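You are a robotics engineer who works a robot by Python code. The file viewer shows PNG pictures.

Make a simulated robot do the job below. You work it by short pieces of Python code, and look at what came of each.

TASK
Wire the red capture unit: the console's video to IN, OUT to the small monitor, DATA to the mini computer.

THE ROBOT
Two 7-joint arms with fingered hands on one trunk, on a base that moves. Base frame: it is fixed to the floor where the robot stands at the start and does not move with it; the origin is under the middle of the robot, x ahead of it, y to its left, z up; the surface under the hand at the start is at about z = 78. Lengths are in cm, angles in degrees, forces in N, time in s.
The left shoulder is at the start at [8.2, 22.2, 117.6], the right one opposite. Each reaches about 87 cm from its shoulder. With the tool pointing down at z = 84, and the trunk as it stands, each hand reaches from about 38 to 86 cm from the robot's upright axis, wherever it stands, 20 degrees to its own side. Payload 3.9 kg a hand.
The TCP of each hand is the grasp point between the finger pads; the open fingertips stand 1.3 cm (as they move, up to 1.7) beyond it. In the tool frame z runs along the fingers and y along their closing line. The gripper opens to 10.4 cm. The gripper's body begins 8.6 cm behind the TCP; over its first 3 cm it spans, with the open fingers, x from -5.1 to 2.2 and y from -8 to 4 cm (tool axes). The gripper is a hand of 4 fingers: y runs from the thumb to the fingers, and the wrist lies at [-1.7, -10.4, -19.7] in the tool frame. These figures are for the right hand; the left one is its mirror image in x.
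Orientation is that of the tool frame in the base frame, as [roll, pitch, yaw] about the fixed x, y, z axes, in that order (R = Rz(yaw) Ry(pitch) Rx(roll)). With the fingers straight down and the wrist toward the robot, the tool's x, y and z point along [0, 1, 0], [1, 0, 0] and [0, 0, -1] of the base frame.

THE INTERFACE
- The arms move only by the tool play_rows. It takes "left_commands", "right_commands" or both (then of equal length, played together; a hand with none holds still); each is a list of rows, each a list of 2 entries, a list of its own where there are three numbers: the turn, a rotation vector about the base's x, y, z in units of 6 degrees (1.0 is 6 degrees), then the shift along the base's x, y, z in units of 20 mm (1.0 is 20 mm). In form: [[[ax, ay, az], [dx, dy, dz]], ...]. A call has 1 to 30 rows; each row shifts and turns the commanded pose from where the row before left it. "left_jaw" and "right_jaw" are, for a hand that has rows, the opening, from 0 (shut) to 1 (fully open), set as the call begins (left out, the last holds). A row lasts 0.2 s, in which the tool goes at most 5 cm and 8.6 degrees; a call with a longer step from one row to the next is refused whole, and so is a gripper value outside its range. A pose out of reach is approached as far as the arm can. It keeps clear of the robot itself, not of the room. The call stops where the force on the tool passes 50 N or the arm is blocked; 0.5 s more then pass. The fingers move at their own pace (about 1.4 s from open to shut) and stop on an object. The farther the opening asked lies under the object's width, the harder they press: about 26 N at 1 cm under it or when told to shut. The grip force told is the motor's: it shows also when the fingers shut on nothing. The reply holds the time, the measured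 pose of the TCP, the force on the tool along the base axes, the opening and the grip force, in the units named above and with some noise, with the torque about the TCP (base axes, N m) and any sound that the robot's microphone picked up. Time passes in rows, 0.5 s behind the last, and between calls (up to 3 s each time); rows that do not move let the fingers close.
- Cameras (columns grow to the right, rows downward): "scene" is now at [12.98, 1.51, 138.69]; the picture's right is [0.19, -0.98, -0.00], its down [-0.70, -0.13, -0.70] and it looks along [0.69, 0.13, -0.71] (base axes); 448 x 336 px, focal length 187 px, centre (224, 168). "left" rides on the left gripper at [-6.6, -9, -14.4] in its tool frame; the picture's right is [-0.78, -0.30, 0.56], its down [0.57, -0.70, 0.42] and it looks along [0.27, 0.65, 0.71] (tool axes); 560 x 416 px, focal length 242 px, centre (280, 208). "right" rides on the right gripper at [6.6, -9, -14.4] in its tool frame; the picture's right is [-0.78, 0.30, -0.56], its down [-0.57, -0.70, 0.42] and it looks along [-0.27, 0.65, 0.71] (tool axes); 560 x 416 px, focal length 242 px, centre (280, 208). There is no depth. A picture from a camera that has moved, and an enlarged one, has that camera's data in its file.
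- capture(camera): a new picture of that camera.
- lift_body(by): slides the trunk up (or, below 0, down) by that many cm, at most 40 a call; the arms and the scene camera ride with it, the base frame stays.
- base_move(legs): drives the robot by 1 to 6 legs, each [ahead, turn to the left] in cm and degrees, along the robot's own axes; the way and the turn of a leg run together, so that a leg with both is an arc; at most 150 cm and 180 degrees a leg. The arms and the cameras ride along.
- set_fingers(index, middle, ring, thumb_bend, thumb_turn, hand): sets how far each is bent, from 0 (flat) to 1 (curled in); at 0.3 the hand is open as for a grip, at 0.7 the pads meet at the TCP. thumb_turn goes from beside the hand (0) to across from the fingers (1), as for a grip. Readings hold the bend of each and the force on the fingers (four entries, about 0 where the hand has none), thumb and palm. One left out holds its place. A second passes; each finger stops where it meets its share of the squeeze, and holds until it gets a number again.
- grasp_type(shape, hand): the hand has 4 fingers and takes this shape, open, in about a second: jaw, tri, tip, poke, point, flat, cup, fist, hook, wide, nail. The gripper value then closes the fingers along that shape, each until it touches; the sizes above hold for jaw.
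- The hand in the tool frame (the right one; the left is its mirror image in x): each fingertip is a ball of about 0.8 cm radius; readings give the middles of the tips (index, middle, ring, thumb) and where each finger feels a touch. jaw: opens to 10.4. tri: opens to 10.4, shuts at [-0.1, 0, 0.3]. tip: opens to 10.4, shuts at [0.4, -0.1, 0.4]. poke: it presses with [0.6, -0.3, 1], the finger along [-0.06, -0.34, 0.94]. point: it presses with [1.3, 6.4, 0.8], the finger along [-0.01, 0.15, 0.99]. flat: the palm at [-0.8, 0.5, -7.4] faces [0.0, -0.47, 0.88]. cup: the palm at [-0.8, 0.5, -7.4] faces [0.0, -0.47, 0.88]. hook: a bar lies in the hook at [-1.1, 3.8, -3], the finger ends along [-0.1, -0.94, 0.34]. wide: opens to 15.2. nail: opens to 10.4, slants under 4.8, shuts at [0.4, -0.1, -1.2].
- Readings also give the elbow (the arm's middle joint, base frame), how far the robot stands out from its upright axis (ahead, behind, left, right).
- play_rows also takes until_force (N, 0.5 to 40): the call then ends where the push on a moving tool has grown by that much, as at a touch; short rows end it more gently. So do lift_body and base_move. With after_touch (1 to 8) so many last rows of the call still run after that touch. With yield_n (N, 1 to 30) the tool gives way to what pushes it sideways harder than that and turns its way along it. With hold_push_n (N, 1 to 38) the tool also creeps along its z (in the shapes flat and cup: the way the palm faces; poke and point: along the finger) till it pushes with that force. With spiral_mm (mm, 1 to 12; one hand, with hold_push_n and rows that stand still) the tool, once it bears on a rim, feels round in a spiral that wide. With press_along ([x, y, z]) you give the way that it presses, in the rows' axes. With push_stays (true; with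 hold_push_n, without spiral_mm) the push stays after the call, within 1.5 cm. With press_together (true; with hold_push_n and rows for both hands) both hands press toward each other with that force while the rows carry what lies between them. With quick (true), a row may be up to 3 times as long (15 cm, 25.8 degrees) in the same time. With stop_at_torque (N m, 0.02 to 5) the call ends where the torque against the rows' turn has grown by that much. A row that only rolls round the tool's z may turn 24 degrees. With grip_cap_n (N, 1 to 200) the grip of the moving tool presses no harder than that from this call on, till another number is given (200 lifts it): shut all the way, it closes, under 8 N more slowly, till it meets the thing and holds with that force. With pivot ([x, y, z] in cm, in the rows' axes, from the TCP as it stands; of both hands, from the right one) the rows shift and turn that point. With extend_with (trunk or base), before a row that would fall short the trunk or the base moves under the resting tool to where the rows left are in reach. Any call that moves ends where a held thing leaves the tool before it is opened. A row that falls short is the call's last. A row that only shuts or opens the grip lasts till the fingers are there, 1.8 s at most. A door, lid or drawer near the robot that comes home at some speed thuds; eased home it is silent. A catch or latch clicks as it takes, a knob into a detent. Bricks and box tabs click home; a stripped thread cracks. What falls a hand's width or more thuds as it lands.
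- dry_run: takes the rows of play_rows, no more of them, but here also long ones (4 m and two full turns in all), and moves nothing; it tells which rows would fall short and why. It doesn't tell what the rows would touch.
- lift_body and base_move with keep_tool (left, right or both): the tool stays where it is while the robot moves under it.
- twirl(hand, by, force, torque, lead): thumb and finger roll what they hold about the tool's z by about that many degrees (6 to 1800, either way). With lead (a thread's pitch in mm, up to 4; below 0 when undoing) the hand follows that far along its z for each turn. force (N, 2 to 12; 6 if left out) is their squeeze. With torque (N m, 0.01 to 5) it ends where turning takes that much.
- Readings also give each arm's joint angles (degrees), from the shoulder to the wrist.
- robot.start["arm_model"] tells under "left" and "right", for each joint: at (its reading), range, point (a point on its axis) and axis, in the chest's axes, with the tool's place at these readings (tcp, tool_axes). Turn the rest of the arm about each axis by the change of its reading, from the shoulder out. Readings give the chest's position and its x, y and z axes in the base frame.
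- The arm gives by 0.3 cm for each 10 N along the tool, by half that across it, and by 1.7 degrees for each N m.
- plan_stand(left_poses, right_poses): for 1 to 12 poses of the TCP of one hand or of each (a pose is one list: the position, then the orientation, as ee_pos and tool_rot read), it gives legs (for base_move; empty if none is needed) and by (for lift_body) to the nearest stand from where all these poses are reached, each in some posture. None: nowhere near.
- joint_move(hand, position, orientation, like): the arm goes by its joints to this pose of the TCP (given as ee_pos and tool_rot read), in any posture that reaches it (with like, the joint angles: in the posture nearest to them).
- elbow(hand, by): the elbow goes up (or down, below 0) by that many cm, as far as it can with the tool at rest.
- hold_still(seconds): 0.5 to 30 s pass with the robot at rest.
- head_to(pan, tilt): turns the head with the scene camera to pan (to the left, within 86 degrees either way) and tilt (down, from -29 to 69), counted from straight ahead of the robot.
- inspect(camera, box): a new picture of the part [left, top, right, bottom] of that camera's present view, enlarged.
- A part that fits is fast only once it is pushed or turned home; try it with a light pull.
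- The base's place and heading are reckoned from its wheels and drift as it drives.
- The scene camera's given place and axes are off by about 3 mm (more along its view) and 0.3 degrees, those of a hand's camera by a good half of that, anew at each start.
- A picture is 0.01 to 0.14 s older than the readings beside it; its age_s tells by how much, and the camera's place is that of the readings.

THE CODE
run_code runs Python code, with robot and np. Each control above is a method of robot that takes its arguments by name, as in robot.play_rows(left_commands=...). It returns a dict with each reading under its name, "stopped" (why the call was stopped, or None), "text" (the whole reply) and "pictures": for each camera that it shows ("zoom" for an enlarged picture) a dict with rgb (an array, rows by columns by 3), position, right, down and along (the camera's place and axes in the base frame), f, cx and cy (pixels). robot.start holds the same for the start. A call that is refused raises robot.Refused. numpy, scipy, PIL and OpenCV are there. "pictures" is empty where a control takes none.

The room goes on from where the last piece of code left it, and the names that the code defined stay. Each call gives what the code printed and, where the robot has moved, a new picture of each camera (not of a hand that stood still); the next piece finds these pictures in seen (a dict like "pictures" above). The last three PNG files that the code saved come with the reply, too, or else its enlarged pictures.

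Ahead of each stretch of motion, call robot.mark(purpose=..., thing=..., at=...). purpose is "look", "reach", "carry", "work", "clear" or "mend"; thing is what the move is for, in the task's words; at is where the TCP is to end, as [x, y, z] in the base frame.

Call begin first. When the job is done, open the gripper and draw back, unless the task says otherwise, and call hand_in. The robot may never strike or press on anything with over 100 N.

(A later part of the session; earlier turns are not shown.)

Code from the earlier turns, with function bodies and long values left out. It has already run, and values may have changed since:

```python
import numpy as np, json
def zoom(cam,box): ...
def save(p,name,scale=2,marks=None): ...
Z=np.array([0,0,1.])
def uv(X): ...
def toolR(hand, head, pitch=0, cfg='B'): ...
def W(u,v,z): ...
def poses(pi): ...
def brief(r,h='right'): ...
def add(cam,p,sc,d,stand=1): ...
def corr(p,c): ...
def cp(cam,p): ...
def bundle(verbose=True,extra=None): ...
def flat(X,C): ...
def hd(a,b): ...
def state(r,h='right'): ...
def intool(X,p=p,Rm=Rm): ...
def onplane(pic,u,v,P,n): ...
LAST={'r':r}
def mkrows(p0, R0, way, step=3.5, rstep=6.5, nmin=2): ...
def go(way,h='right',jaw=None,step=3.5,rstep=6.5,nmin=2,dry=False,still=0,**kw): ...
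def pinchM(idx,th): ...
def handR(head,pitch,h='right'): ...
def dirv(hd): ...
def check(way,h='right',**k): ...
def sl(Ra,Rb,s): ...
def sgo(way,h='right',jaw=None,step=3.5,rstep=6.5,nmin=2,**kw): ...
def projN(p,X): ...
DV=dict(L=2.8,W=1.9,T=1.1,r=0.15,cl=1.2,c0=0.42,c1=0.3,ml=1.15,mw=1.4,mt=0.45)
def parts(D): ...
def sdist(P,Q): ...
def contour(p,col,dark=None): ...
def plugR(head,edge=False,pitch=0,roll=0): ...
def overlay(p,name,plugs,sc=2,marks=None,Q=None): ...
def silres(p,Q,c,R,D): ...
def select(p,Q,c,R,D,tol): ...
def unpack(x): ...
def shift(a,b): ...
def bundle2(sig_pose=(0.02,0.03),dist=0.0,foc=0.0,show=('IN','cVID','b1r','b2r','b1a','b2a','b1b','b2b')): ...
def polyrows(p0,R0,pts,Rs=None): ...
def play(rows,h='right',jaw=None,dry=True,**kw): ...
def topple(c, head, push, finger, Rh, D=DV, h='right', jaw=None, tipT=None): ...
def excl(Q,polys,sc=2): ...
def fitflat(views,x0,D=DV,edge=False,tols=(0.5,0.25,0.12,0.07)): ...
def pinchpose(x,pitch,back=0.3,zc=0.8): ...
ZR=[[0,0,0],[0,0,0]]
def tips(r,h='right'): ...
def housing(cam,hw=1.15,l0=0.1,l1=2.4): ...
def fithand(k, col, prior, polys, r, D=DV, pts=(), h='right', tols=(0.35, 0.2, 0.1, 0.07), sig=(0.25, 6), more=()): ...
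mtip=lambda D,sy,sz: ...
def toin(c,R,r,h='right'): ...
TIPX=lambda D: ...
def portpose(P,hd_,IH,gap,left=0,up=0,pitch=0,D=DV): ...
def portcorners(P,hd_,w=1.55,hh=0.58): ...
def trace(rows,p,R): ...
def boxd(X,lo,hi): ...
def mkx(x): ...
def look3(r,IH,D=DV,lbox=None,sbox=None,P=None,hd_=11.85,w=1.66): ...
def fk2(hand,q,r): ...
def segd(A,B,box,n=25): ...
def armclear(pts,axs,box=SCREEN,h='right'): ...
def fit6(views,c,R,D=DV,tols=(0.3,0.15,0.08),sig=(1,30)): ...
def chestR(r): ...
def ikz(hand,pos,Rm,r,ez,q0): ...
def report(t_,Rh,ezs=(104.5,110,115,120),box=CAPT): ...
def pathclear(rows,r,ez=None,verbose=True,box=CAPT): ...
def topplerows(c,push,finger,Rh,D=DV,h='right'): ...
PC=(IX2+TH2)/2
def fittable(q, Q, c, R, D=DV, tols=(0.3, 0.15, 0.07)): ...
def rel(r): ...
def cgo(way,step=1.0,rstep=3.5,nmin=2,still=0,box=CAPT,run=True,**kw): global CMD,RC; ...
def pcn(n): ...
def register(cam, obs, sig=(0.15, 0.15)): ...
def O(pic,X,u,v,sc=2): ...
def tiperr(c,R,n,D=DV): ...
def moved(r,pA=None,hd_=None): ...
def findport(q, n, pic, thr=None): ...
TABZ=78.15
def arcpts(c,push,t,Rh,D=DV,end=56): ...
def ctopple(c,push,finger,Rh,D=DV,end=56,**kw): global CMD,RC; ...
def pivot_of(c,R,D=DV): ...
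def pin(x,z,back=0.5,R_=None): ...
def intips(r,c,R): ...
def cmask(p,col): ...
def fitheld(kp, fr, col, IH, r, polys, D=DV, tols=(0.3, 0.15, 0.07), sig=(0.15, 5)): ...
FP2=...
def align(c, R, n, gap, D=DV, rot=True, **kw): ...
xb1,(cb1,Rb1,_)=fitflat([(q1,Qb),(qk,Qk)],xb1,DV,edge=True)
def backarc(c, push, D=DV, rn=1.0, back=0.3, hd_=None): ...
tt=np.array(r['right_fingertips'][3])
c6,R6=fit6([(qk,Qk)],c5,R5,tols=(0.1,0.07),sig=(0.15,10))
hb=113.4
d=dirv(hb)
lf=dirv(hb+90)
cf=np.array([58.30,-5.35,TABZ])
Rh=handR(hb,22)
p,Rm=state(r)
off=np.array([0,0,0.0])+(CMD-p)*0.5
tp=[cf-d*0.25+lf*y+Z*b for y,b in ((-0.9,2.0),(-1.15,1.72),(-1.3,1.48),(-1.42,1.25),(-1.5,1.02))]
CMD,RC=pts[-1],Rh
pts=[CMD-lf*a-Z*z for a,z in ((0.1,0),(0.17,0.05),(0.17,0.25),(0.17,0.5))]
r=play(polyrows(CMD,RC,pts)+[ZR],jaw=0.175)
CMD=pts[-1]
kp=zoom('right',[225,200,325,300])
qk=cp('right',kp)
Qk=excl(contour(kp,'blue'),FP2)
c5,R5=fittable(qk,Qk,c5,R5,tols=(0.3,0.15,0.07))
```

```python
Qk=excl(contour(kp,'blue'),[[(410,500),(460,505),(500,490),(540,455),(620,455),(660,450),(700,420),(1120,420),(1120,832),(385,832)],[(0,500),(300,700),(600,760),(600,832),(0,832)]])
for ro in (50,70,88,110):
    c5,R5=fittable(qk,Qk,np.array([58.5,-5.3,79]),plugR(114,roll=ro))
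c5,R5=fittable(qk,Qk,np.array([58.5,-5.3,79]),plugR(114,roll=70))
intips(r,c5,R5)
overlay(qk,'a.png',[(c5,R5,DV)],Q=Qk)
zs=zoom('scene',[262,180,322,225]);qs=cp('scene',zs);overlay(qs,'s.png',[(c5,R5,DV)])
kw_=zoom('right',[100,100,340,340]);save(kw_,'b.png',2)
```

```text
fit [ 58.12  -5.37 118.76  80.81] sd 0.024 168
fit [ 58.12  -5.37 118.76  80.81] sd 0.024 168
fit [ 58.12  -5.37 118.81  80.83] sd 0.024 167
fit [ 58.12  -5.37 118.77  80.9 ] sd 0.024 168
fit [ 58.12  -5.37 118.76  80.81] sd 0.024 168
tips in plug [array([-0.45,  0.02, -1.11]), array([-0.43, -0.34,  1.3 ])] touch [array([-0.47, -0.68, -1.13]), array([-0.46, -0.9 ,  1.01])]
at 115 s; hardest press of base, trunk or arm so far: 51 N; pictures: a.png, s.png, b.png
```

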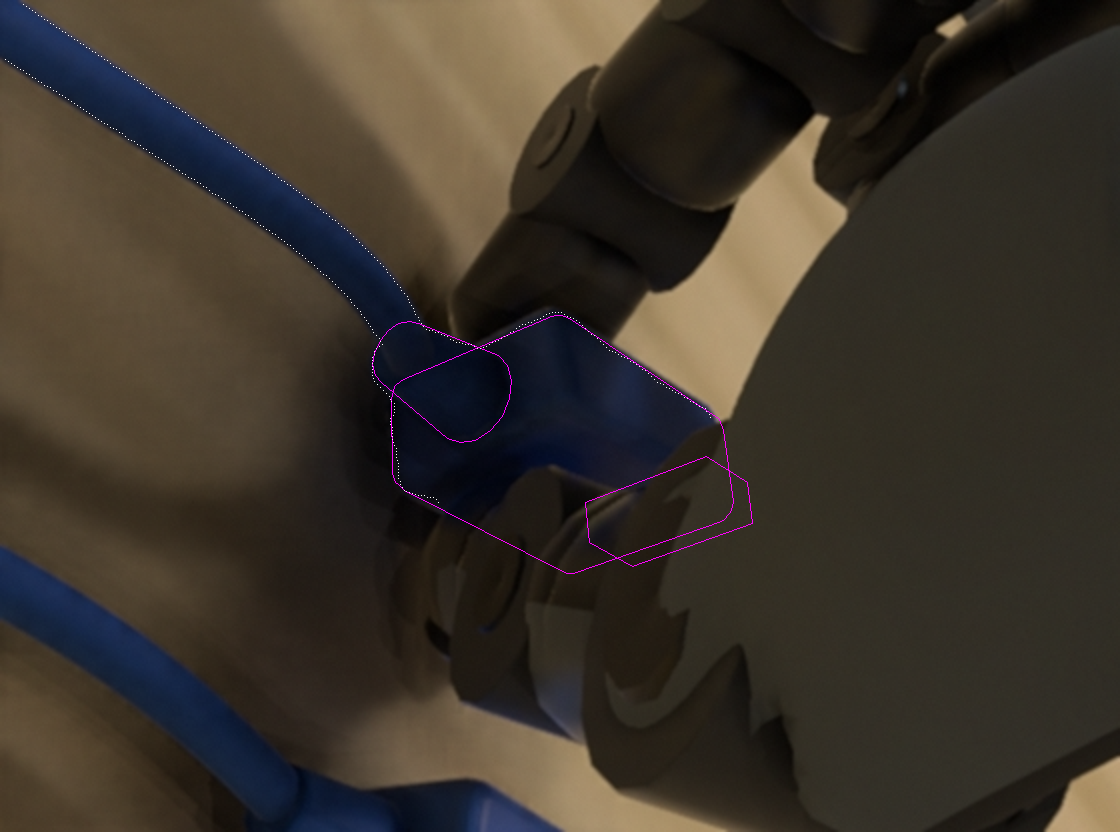

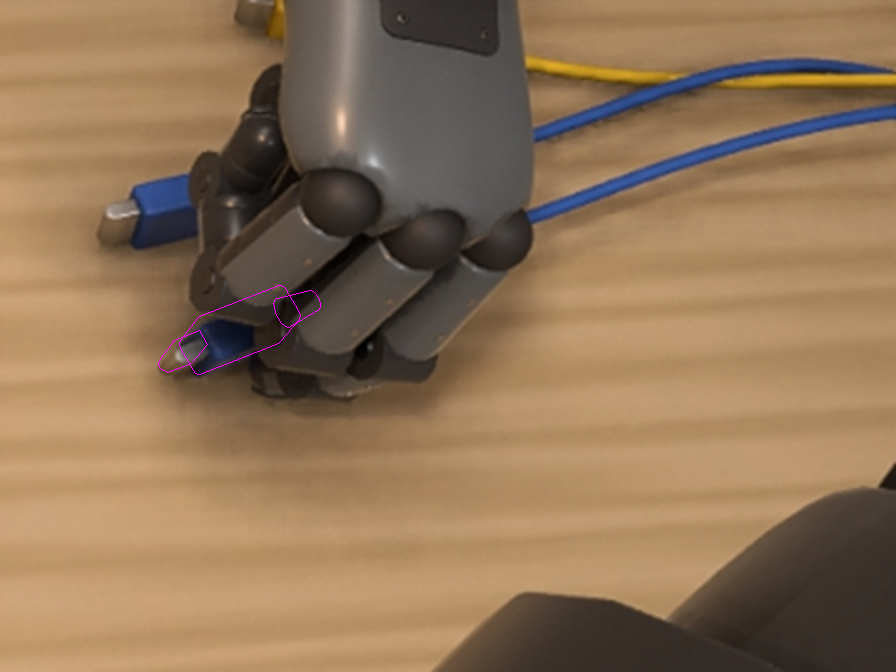

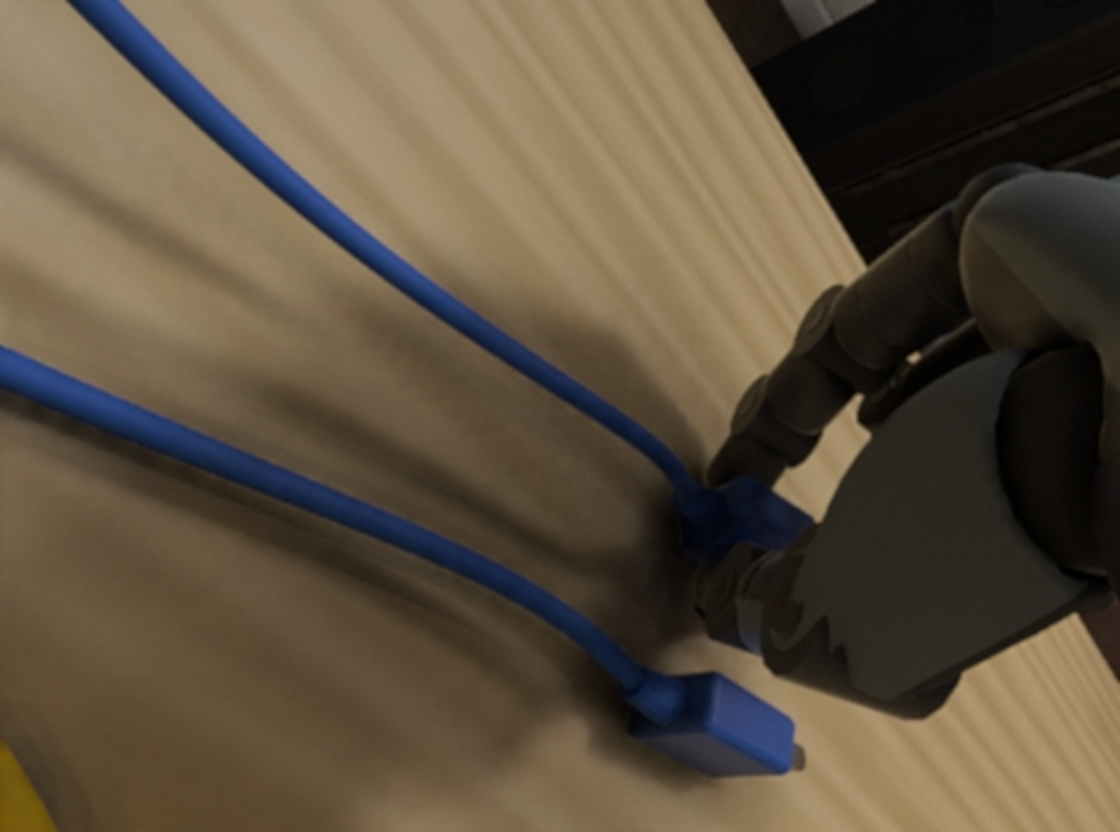

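```python
hb=117.5;d=dirv(hb);lf=dirv(hb+90);Rh=handR(hb,22)
p,Rm=state(r);pv=pivot_of(c5,R5)
tg=np.array([*(pv+lf*0.72-d*0.4)[:2],TABZ+1.05])-Rh@PC
print((tg-p)@d,(tg-p)@lf,tg-p,CMD-p)
pts=[CMD+(tg-CMD)*[s,s,w] for s,w in ((0,0.6),(0.1,1),(0.35,1),(0.6,1),(0.8,1),(1,1))]
robot.mark(purpose='mend',thing='blue video cable, near plug',at=list(tg))
r=play(polyrows(CMD,RC,pts,[sl(RC,Rh,s) for s in (0,0.1,0.35,0.6,0.8,1)]),jaw=0.245);CMD,RC=pts[-1],Rh;tips(r)
kp=zoom('right',[225,200,325,300]);qk=cp('right',kp);Qk=excl(contour(kp,'blue'),FP2)
cf=pv+lf*0.975;cf[2]=TABZ+0.53
overlay(qk,'a.png',[(cf,plugR(hb),DV)],Q=Qk)
```

```text
0.03515396633997597 1.3705778123873031 [-1.23 -0.6   0.29] [-0.03  0.04 -0.34]
t 116.9 stopped None pos [57.18, -6.07, 79.71] rot [173.5, 21.1, -76.0] F [-0.9, 0.4, -0.4] T [0.06, 0.04, -0.04] w 2.4 g 0.1
tips [array([55.87, -7.11, 79.27]), array([58.75, -5.51, 79.33])] [0.1, 0.0, 0.0, 0.0, 0.3, 0.0] [[0.8, 1.49, 0.33], [-1.06, -0.21, -5.22], [-3.0, -0.8, -6.09], [-0.02, -1.7, 0.22]]
at 117 s; hardest press of base, trunk or arm so far: 51 N; pictures: scene, right, a.png
```

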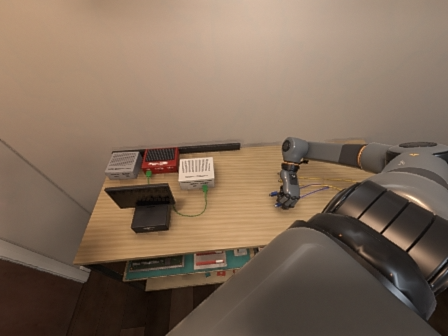

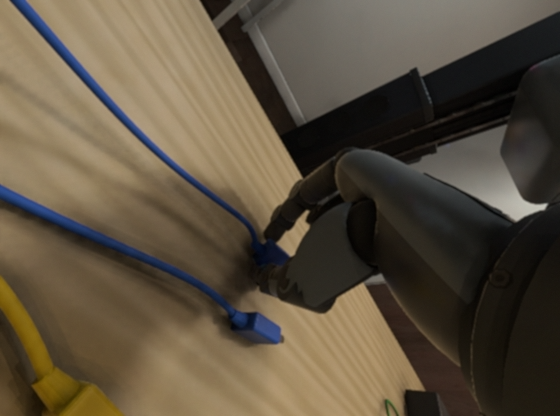

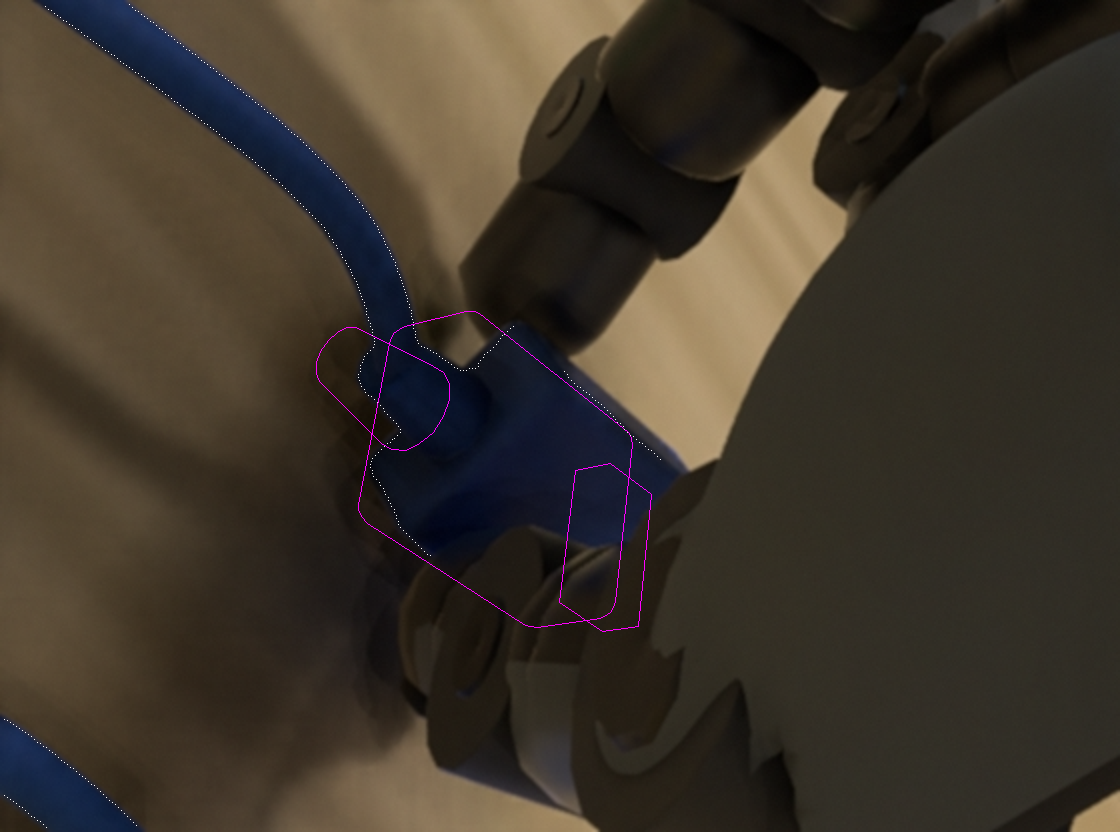

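```python
Qk=excl(contour(kp,'blue'),[[(425,562),(480,550),(520,520),(600,535),(690,460),(720,420),(1120,420),(1120,832),(385,832)],[(0,650),(300,760),(300,832),(0,832)]])
c5,R5=fittable(qk,Qk,cf-lf*0.5,plugR(hb,roll=50));intips(r,c5,R5)
overlay(qk,'a.png',[(c5,R5,DV)],Q=Qk);print(r['right_bend'])
pv=pivot_of(c5,R5);p,Rm=state(r)
for i in (0,3):
    t=p+Rm@np.array(r['right_fingertips'][i]);print((t-pv)@lf,t[2]-TABZ)
```

```text
fit [ 57.28  -5.84 111.68  47.16] sd 0.028 174
tips in plug [array([-0.66,  1.24, -1.27]), array([-0.23, -0.93,  1.17])] touch [array([-0.3 , -0.87,  0.32])]
[0.65, 0.97, 0.99, 0.62, 1.0]
2.1081803503931535 1.1234708240744453
-1.185602899027655 1.183726858348706
at 117 s; hardest press of base, trunk or arm so far: 51 N; pictures: a.png
```

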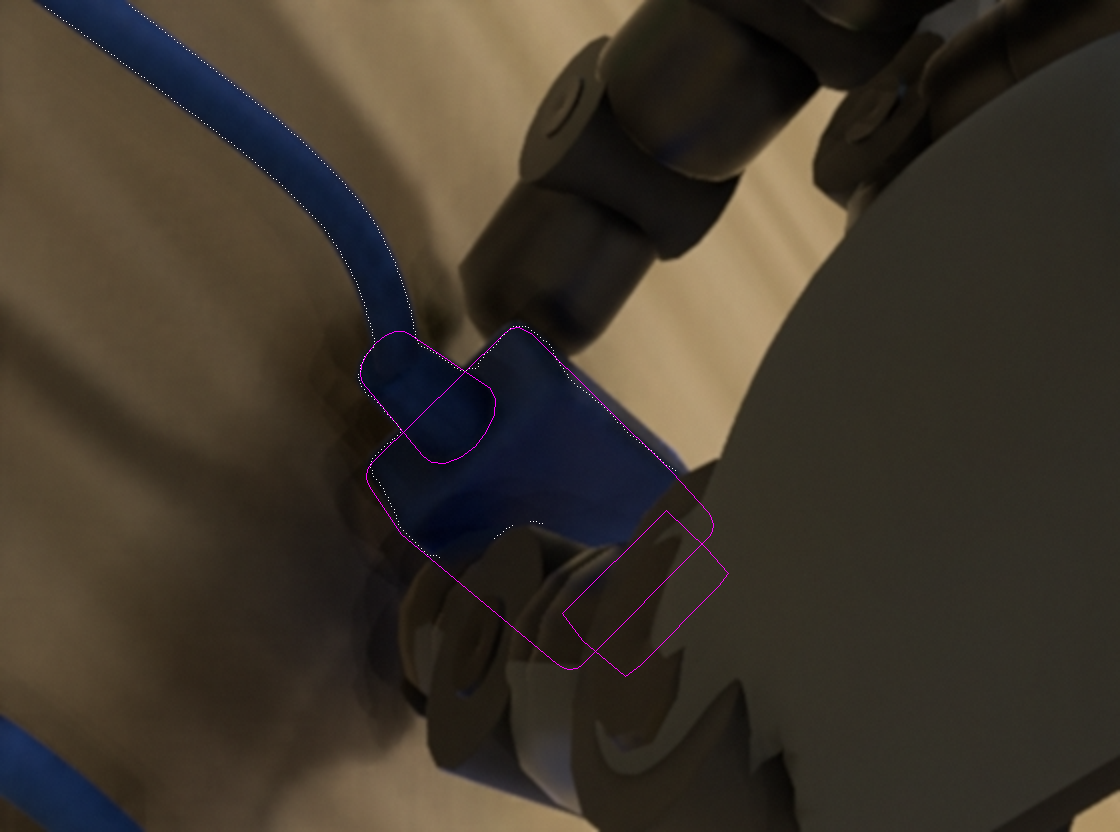

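```python
hb=115;d=dirv(hb);lf=dirv(hb+90);Rh=handR(hb,22)
pts=[CMD+lf*0.15,CMD+lf*0.3-Z*0.05]
r=play(polyrows(CMD,RC,pts,[sl(RC,Rh,0.5),Rh]),jaw=0.30);CMD,RC=pts[-1],Rh;tips(r)
kp=zoom('right',[225,200,325,300]);qk=cp('right',kp);Qk=contour(kp,'blue')
cf=pv+lf*0.975;cf[2]=TABZ+0.53
overlay(qk,'a.png',[(cf,plugR(hb),DV)],Q=Qk)
```

```text
t 117.9 stopped None pos [56.97, -6.22, 79.77] rot [173.6, 21.1, -78.4] F [2.0, -0.8, 2.9] T [0.03, -0.07, -0.02] w 3.02 g 0.0
tips [array([54.95, -7.52, 79.25]), array([59.36, -5.56, 79.2 ])] [0.0, 0.0, 0.0, 0.1, 2.7, 0.0] [[0.99, 2.21, 0.42], [-1.05, -0.38, -4.63], [-3.04, -0.75, -5.37], [0.05, -2.52, 0.31]]
at 118 s; hardest press of base, trunk or arm so far: 51 N; pictures: scene, right, a.png
```

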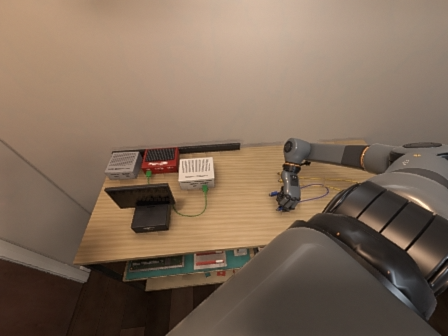

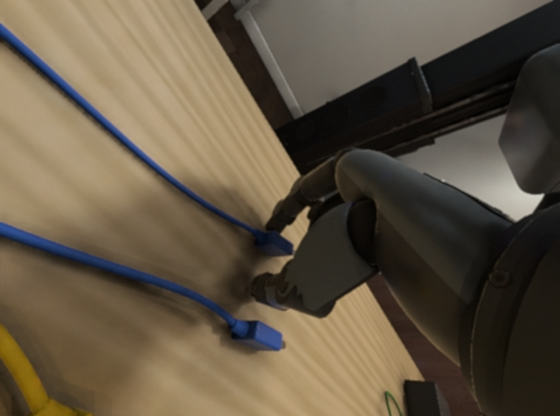

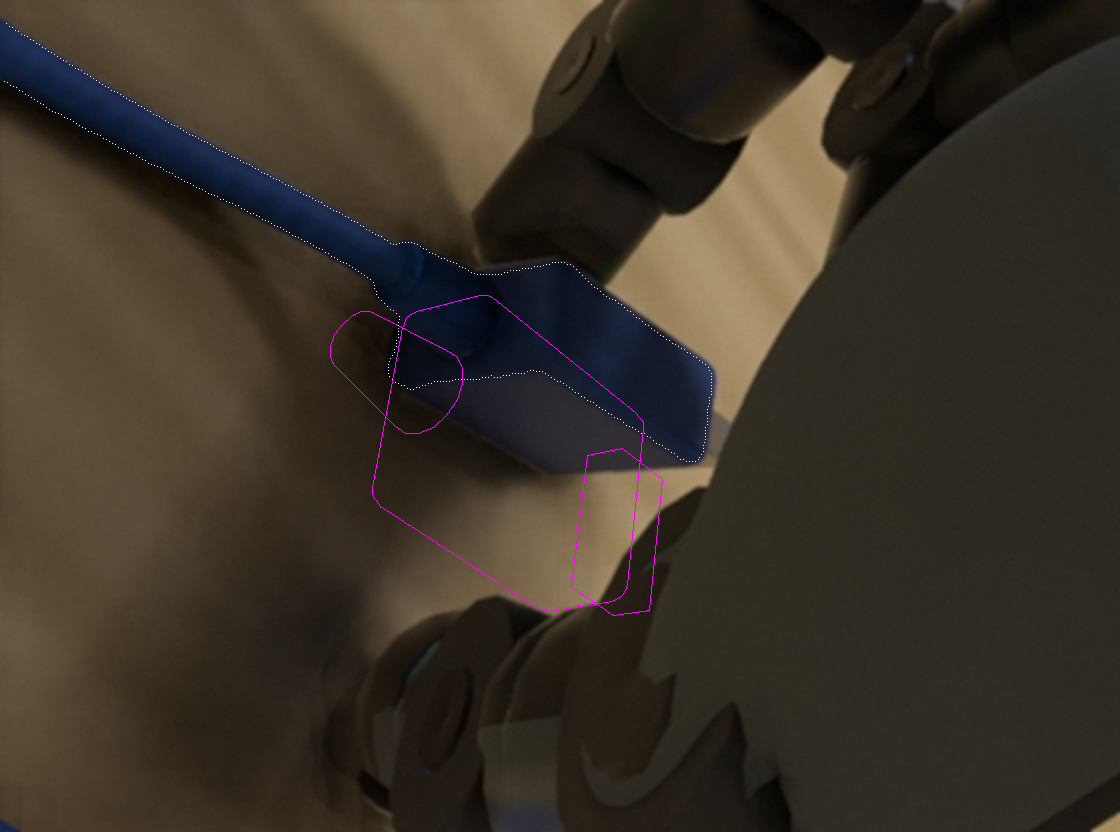

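```python
x,(c4,R4,_)=fitflat([(qk,excl(Qk,[[(400,375),(540,355),(700,445),(700,480),(400,480)]]))],[56.2,-6.5,115],DV,edge=True)
hb=x[2];d=dirv(hb);lf=dirv(hb+90);Rh=handR(hb,22)
base,tp=backarc(c4,-lf,hd_=hb)
pts=[CMD+Z*1.1+lf*0.2,CMD+Z*2.2+lf*0.8]
r=play(polyrows(CMD,RC,pts));CMD=pts[-1]
t0=np.array([-0.05,-1.33,0.28])
goal=base+lf*2.9+Z*2.5-Rh@t0
pts=[CMD+(goal-CMD)*[s,s,w] for s,w in ((0.25,0),(0.6,0),(0.9,0.4),(1,1))]
r=play(polyrows(CMD,RC,pts,[sl(RC,Rh,s) for s in (0.25,0.6,0.9,1)]),jaw=0.09);CMD,RC=goal,Rh;tips(r)
kp=zoom('right',[200,220,320,335]);qk=cp('right',kp);Qk=contour(kp,'blue')
x,(c4,R4,_)=fitflat([(qk,Qk)],x,DV,edge=True)
overlay(qk,'a.png',[(c4,R4,DV)]);print('b1 gap',(c4-cb1)@lf)
```

```text
fit [ 56.15  -6.48 116.95] sd 0.028 159
t 118.9 stopped None pos [56.37, -6.57, 81.86] rot [173.5, 21.1, -78.4] F [-0.3, 0.6, 0.7] T [-0.02, -0.02, -0.01] w 3.04 g 0.1
t 120.1 stopped None pos [52.95, -8.27, 81.0] rot [173.7, 21.2, -76.4] F [0.8, 0.4, -0.4] T [-0.01, -0.02, 0.01] w 0.93 g 0.1
tips [array([52.48, -9.07, 80.6 ]), array([53.85, -8.18, 80.67])] [0.0, 0.1, 0.0, 0.0, 0.0, 0.0] [[0.77, 0.63, 0.2], [-1.12, -0.31, -4.82], [-2.96, -0.78, -5.62], [0.23, -0.92, 0.16]]
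fit [ 55.78  -6.45 120.14] sd 0.019 187
b1 gap 6.513039579552745
at 120 s; hardest press of base, trunk or arm so far: 51 N; pictures: scene, right, a.png
```

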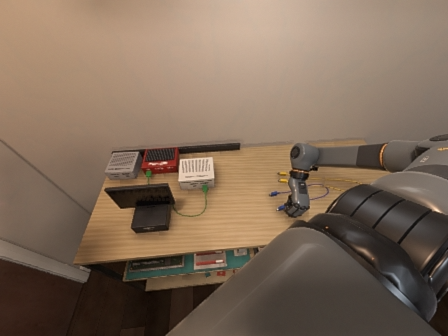

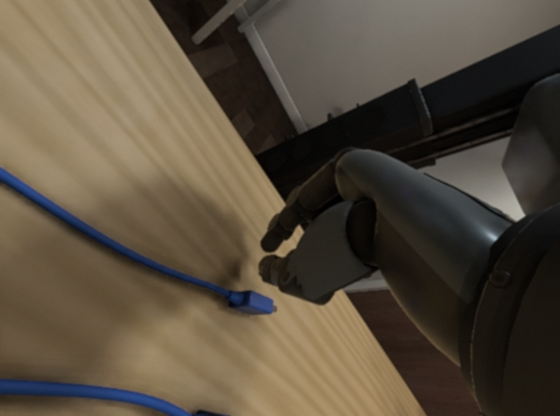

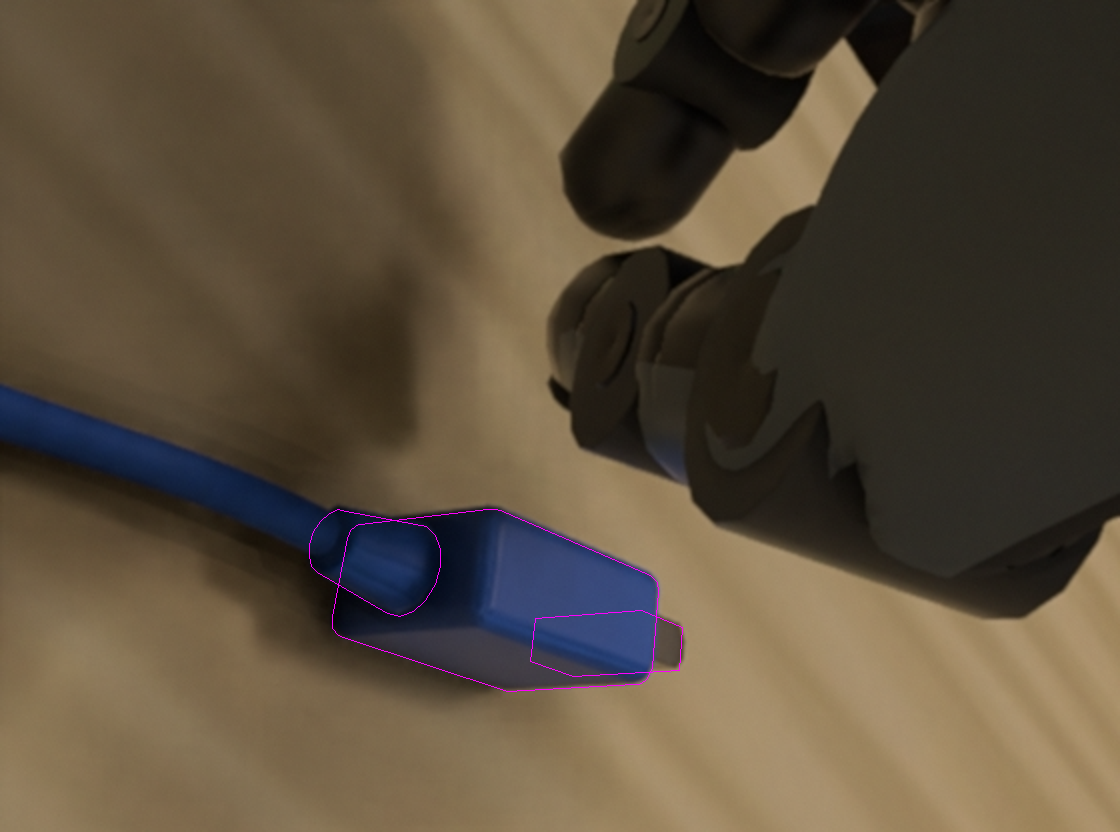

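```python
r2=robot.capture(camera='right');print({k:v for k,v in r2.items() if k.startswith('right') or k=='time'});print(r['right_bend'])
```

```text
{}
[0.71, 0.94, 0.96, 0.65, 1.0]
at 120 s; hardest press of base, trunk or arm so far: 51 N; pictures: none, as the robot has not moved
```

```python
hb=x[2];d=dirv(hb);lf=dirv(hb+90);Rh=handR(hb-0.5,22)
base,tp=backarc(c4,-lf,hd_=hb,back=0.25);tt=np.array(r['right_fingertips'][3]);p,Rm=state(r)
tp=tp[:-1]+[base-lf*1.15+Z*2.3,base-lf*1.2+Z*2.5]
print([(round((q-base)@-lf,2),round(q[2]-TABZ,2)) for q in [p+Rm@tt]+tp],CMD-p)
pts=[q-Rh@tt for q in tp]
rows=polyrows(CMD,RC,pts,[Rh]*len(pts))
robot.mark(purpose='work',thing='blue video cable, near plug',at=list(pts[-1]))
r=play(rows);CMD,RC=pts[-1],Rh;tips(r)
kp=zoom('right',[225,200,325,300]);qk=cp('right',kp)
cf=base+d*0.25-lf*0.975;cf[2]=TABZ+0.53
overlay(qk,'a.png',[(cf,plugR(hb),DV)]);intips(r,cf,plugR(hb))
```

```text
[(np.float64(-3.07), np.float64(2.52)), (np.float64(-2.51), np.float64(1.63)), (np.float64(-1.92), np.float64(1.66)), (np.float64(-1.35), np.float64(2.15)), (np.float64(-0.63), np.float64(2.46)), (np.float64(0.17), np.float64(2.53)), (np.float64(0.86), np.float64(2.39)), (np.float64(1.15), np.float64(2.3)), (np.float64(1.2), np.float64(2.5))] [ 0.01 -0.04  0.03]
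t 122.2 stopped None pos [56.55, -6.09, 80.91] rot [173.5, 21.1, -73.6] F [0.9, 1.3, 0.2] T [-0.03, 0.03, 0.02] w 0.93 g 0.0
tips [array([55.66, -6.97, 80.38]), array([57.84, -5.54, 80.48])] [0.1, 0.0, 0.0, 0.0, 0.0, 0.1] [[0.74, 1.06, 0.4], [-1.13, -0.43, -4.61], [-2.94, -0.71, -5.41], [0.0, -1.44, 0.3]]
tips in plug [array([-0.39,  1.87,  1.7 ]), array([-0.24, -0.73,  1.8 ])] touch []
at 122 s; hardest press of base, trunk or arm so far: 51 N; pictures: scene, right, a.png
```

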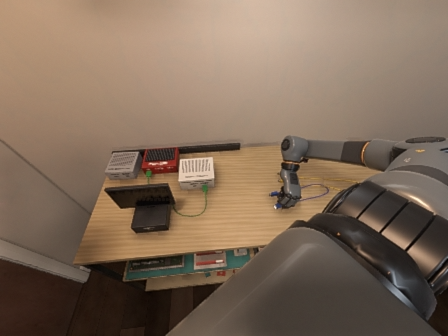

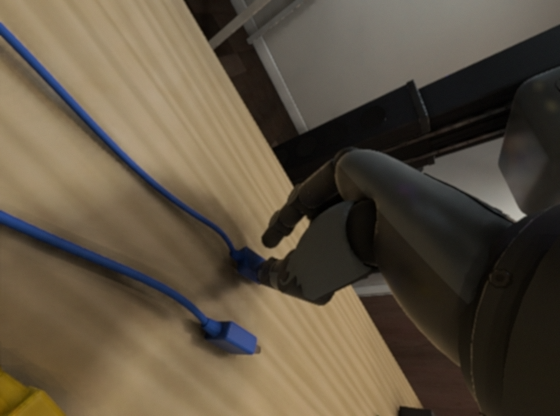

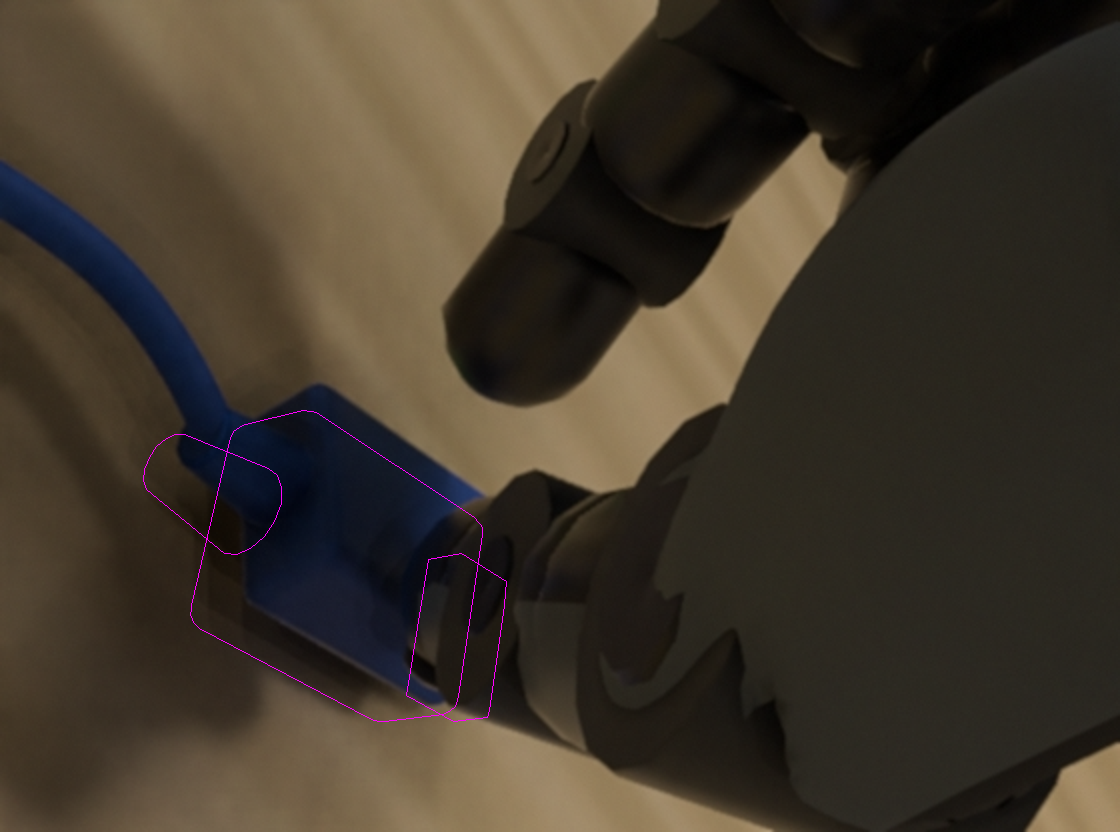

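```python
Qk=excl(contour(kp,'blue'),[[(400,580),(420,535),(470,502),(520,465),(700,400),(1120,400),(1120,832),(480,832),(440,700),(402,660)],[(435,305),(460,100),(700,0),(900,0),(700,260),(570,415),(480,410)]])
c5,R5=fittable(qk,Qk,cf+lf*0.3,plugR(hb,roll=-20));intips(r,c5,R5)
c6,R6=fit6([(qk,Qk)],c5,R5,tols=(0.1,0.07),sig=(0.15,10));intips(r,c6,R6)
overlay(qk,'a.png',[(c5,R5,DV)],Q=Qk)
p,Rm=state(r)
for cc,RR in ((c5,R5),(c6,R6)):
  pv=pivot_of(cc,RR);print('pivot vs base',(pv-base)@-lf,(pv-base)@d,[(round((p+Rm@np.array(r['right_fingertips'][i])-pv)@-lf,2),round((p+Rm@np.array(r['right_fingertips'][i]))[2]-pv[2],2)) for i in (0,3)])
print(CMD-p)
```

```text
fit [ 56.92  -5.76 119.52 -23.6 ] sd 0.019 215
tips in plug [array([-0.43,  1.  ,  1.92]), array([-0.26, -1.42,  0.96])] touch []
dx [-0.08  0.07 -0.05  2.69  1.94 -1.98] sd [0.08 0.05 0.09 1.22 0.98 0.77] c [56.84 -5.69 78.98] hpr [117.53   3.29 -23.18] lowest 78.09383095385577
tips in plug [array([-0.51,  0.94,  1.97]), array([-0.24, -1.48,  1.02])] touch []
pivot vs base 0.11279530508714207 0.2826436285721284 [(np.float64(-1.01), np.float64(2.23)), (np.float64(1.6), np.float64(2.33))]
pivot vs base 0.07935616308097794 0.4606133051150803 [(np.float64(-0.97), np.float64(2.28)), (np.float64(1.63), np.float64(2.37))]
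[-0.04  0.16  0.07]
at 122 s; hardest press of base, trunk or arm so far: 51 N; pictures: a.png
```

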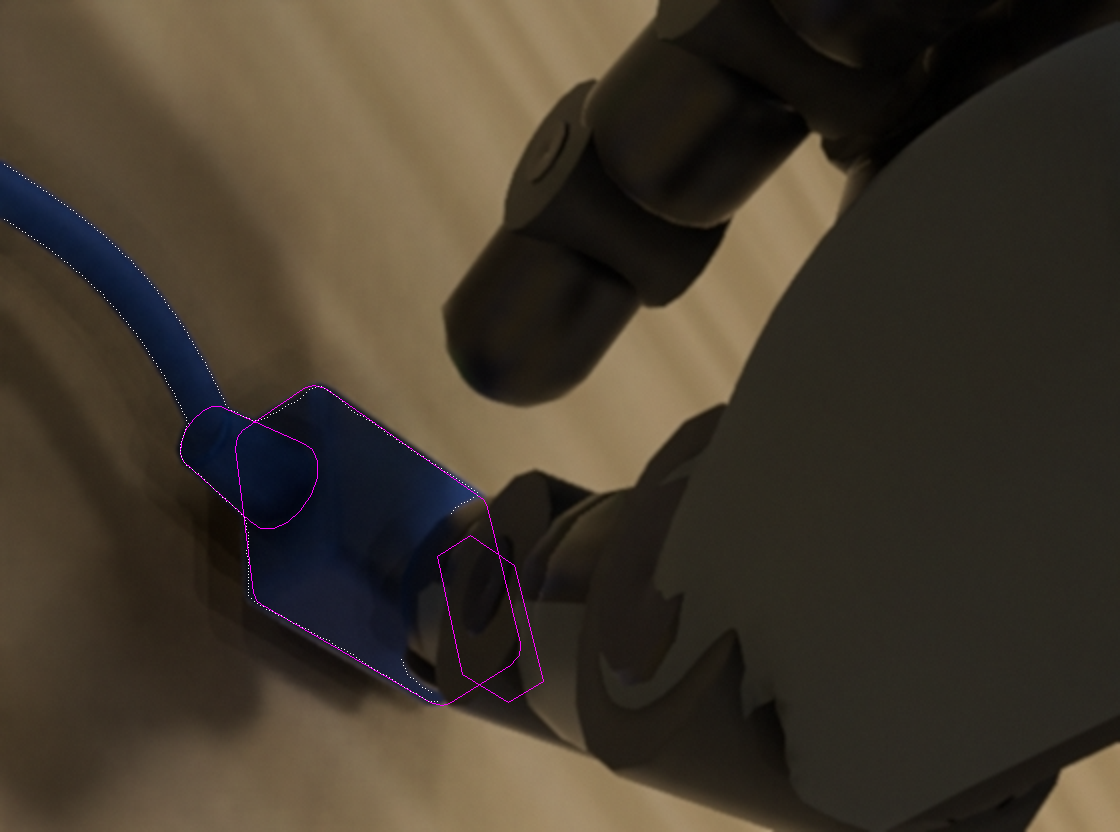

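```python
hb=119;d=dirv(hb);lf=dirv(hb+90);Rh=handR(hb,22)
pv=(pivot_of(c5,R5)+pivot_of(c6,R6))/2;p,Rm=state(r);tt=np.array(r['right_fingertips'][3]);th=p+Rm@tt
a0=(th-pv)@-lf;b0=th[2]-TABZ;print(a0,b0,(th-pv)@d)
wp=[(1.75,2.1),(1.98,1.93),(2.17,1.78),(2.22,1.6),(2.22,1.35),(2.22,1.1)]
# part of the standing offset is pose noise, so go by the commanded pose and half of it
off=(CMD-p)*0.5
pts=[p+off+Rm@tt-lf*(a-a0)+Z*(b-b0)-Rh@tt for a,b in wp]
robot.mark(purpose='reach',thing='blue video cable, near plug',at=list(pts[-1]))
r=play(polyrows(CMD,RC,pts,[Rh]*len(pts)));CMD,RC=pts[-1],Rh;tips(r)
def elev(r):
    p,Rm=state(r)
    for i,nm in((0,'index'),(3,'thumb')):
        t=(r.get('right_touch') or [None]*4)[i]
        if t is not None:
            v=Rm@(np.array(r['right_fingertips'][i])-t);print(nm,'e %.0f'%np.degrees(np.arctan2(v[2],abs(v@lf))),'lf,z',round(v@lf,2),round(v[2],2))
elev(r)
kp=zoom('right',[225,200,325,300]);qk=cp('right',kp);Qk=excl(contour(kp,'blue'),FP2)
cf=pv-lf*0.975;cf[2]=TABZ+0.53
c5,R5=fittable(qk,Qk,cf,plugR(hb,roll=-2),tols=(0.3,0.15,0.07));intips(r,c5,R5)
overlay(qk,'a.png',[(c5,R5,DV)],Q=Qk)
```

```text
1.6200564951305805 2.3298298801917525 -0.33398796415835713
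t 123.5 stopped None pos [57.09, -5.65, 80.08] rot [173.7, 21.1, -74.4] F [0.2, -1.9, 9.7] T [-0.01, -0.07, -0.02] w 1.01 g 0.0
tips [array([56.1 , -6.63, 79.41]), array([58.19, -5.17, 79.65])] [2.8, 0.0, 0.1, 0.0, 6.2, 0.1] [[0.87, 1.17, 0.51], [-1.13, -0.43, -4.61], [-2.94, -0.71, -5.41], [0.0, -1.23, 0.33]]
index e 39 lf,z 0.41 0.32
thumb e 73 lf,z -0.19 0.61
fit [ 57.44  -5.69 118.63 -10.31] sd 0.028 198
tips in plug [array([-0.17,  1.5 ,  0.85]), array([ 0.1 , -1.03,  0.63])] touch [array([-0.17,  1.16,  0.46]), array([ 0.15, -0.74,  0.06])]
at 124 s; hardest press of base, trunk or arm so far: 51 N; pictures: scene, right, a.png
```

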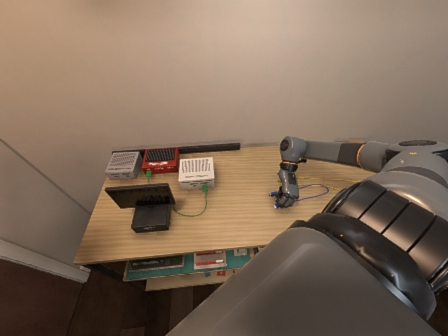

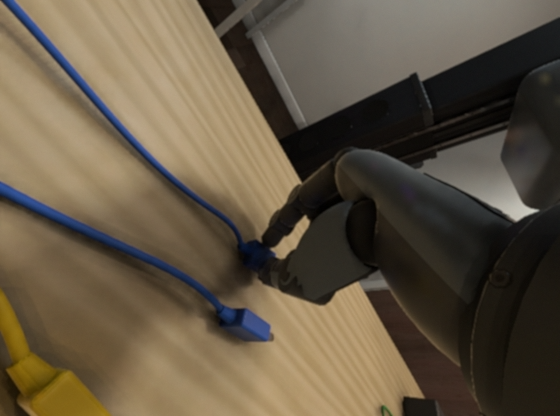

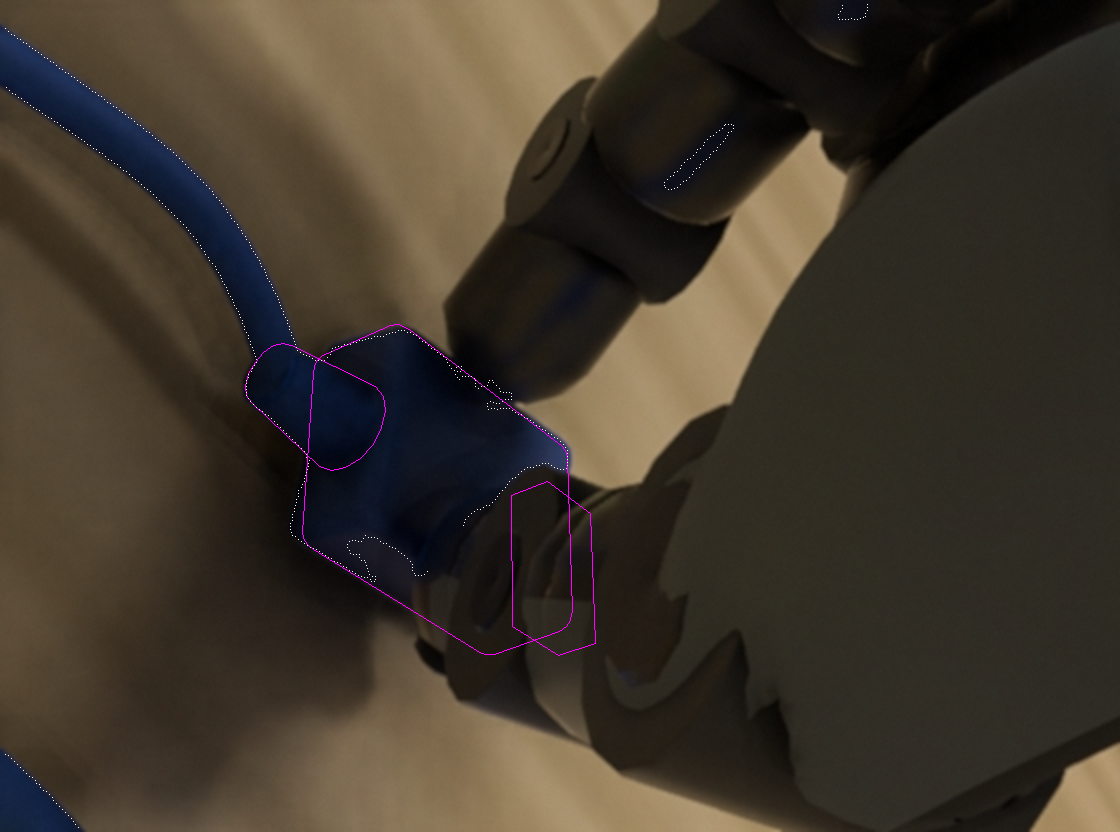

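```python
pts=[CMD+Z*0.8,CMD+Z*1.9-lf*0.3-d*0.2,CMD+Z*2.7-lf*0.9-d*0.5]
robot.mark(purpose='mend',thing='blue video cable, near plug',at=list(pts[-1]))
r=play(polyrows(CMD,RC,pts));CMD=pts[-1]
r=robot.set_fingers(hand='right',index=0.48,middle=0.73,thumb_bend=0.59);LAST['r']=r;brief(r);print(r['right_bend'],r['right_fingertips'],r['right_shape'])
p,Rm=state(r);T=[p+Rm@np.array(t) for t in r['right_fingertips']]
print([np.round([(t-pv)@d,(t-pv)@lf,t[2]-TABZ],2) for t in T])
kp=zoom('right',[195,190,335,320]);qk=cp('right',kp);Qk=contour(kp,'blue')
x,(c4,R4,_)=fitflat([(qk,Qk)],[55.9,-6.4,119],DV,edge=True)
overlay(qk,'a.png',[(c4,R4,DV)],marks=T)
zs=zoom('scene',[262,185,312,222]);qs=cp('scene',zs);overlay(qs,'s.png',[(c4,R4,DV)],marks=T)
```

```text
t 124.5 stopped None pos [58.14, -5.62, 82.42] rot [173.6, 21.2, -74.5] F [-1.1, 0.3, -0.5] T [0.04, 0.03, 0.0] w 1.14 g 0.0
t 125.8 stopped None pos [58.15, -5.65, 82.41] rot [173.5, 21.2, -74.6] F [-0.9, 0.0, 0.4] T [-0.01, 0.01, 0.0] w 4.32 g 0.0
[0.49, 0.87, 0.95, 0.58, 1.0] [[0.96, 3.41, 0.4], [-1.23, -0.51, -3.37], [-2.94, -0.71, -5.41], [-0.19, -2.32, 0.27]] fingers
[array([-0.64,  1.71,  3.9 ]), array([-0.83, -2.69,  7.77]), array([-0.09, -3.31, 10.26]), array([-0.76, -4.13,  3.83])]
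fit [ 55.16  -6.23 122.05] sd 0.033 24
at 126 s; hardest press of base, trunk or arm so far: 51 N; pictures: scene, right, a.png, s.png
```

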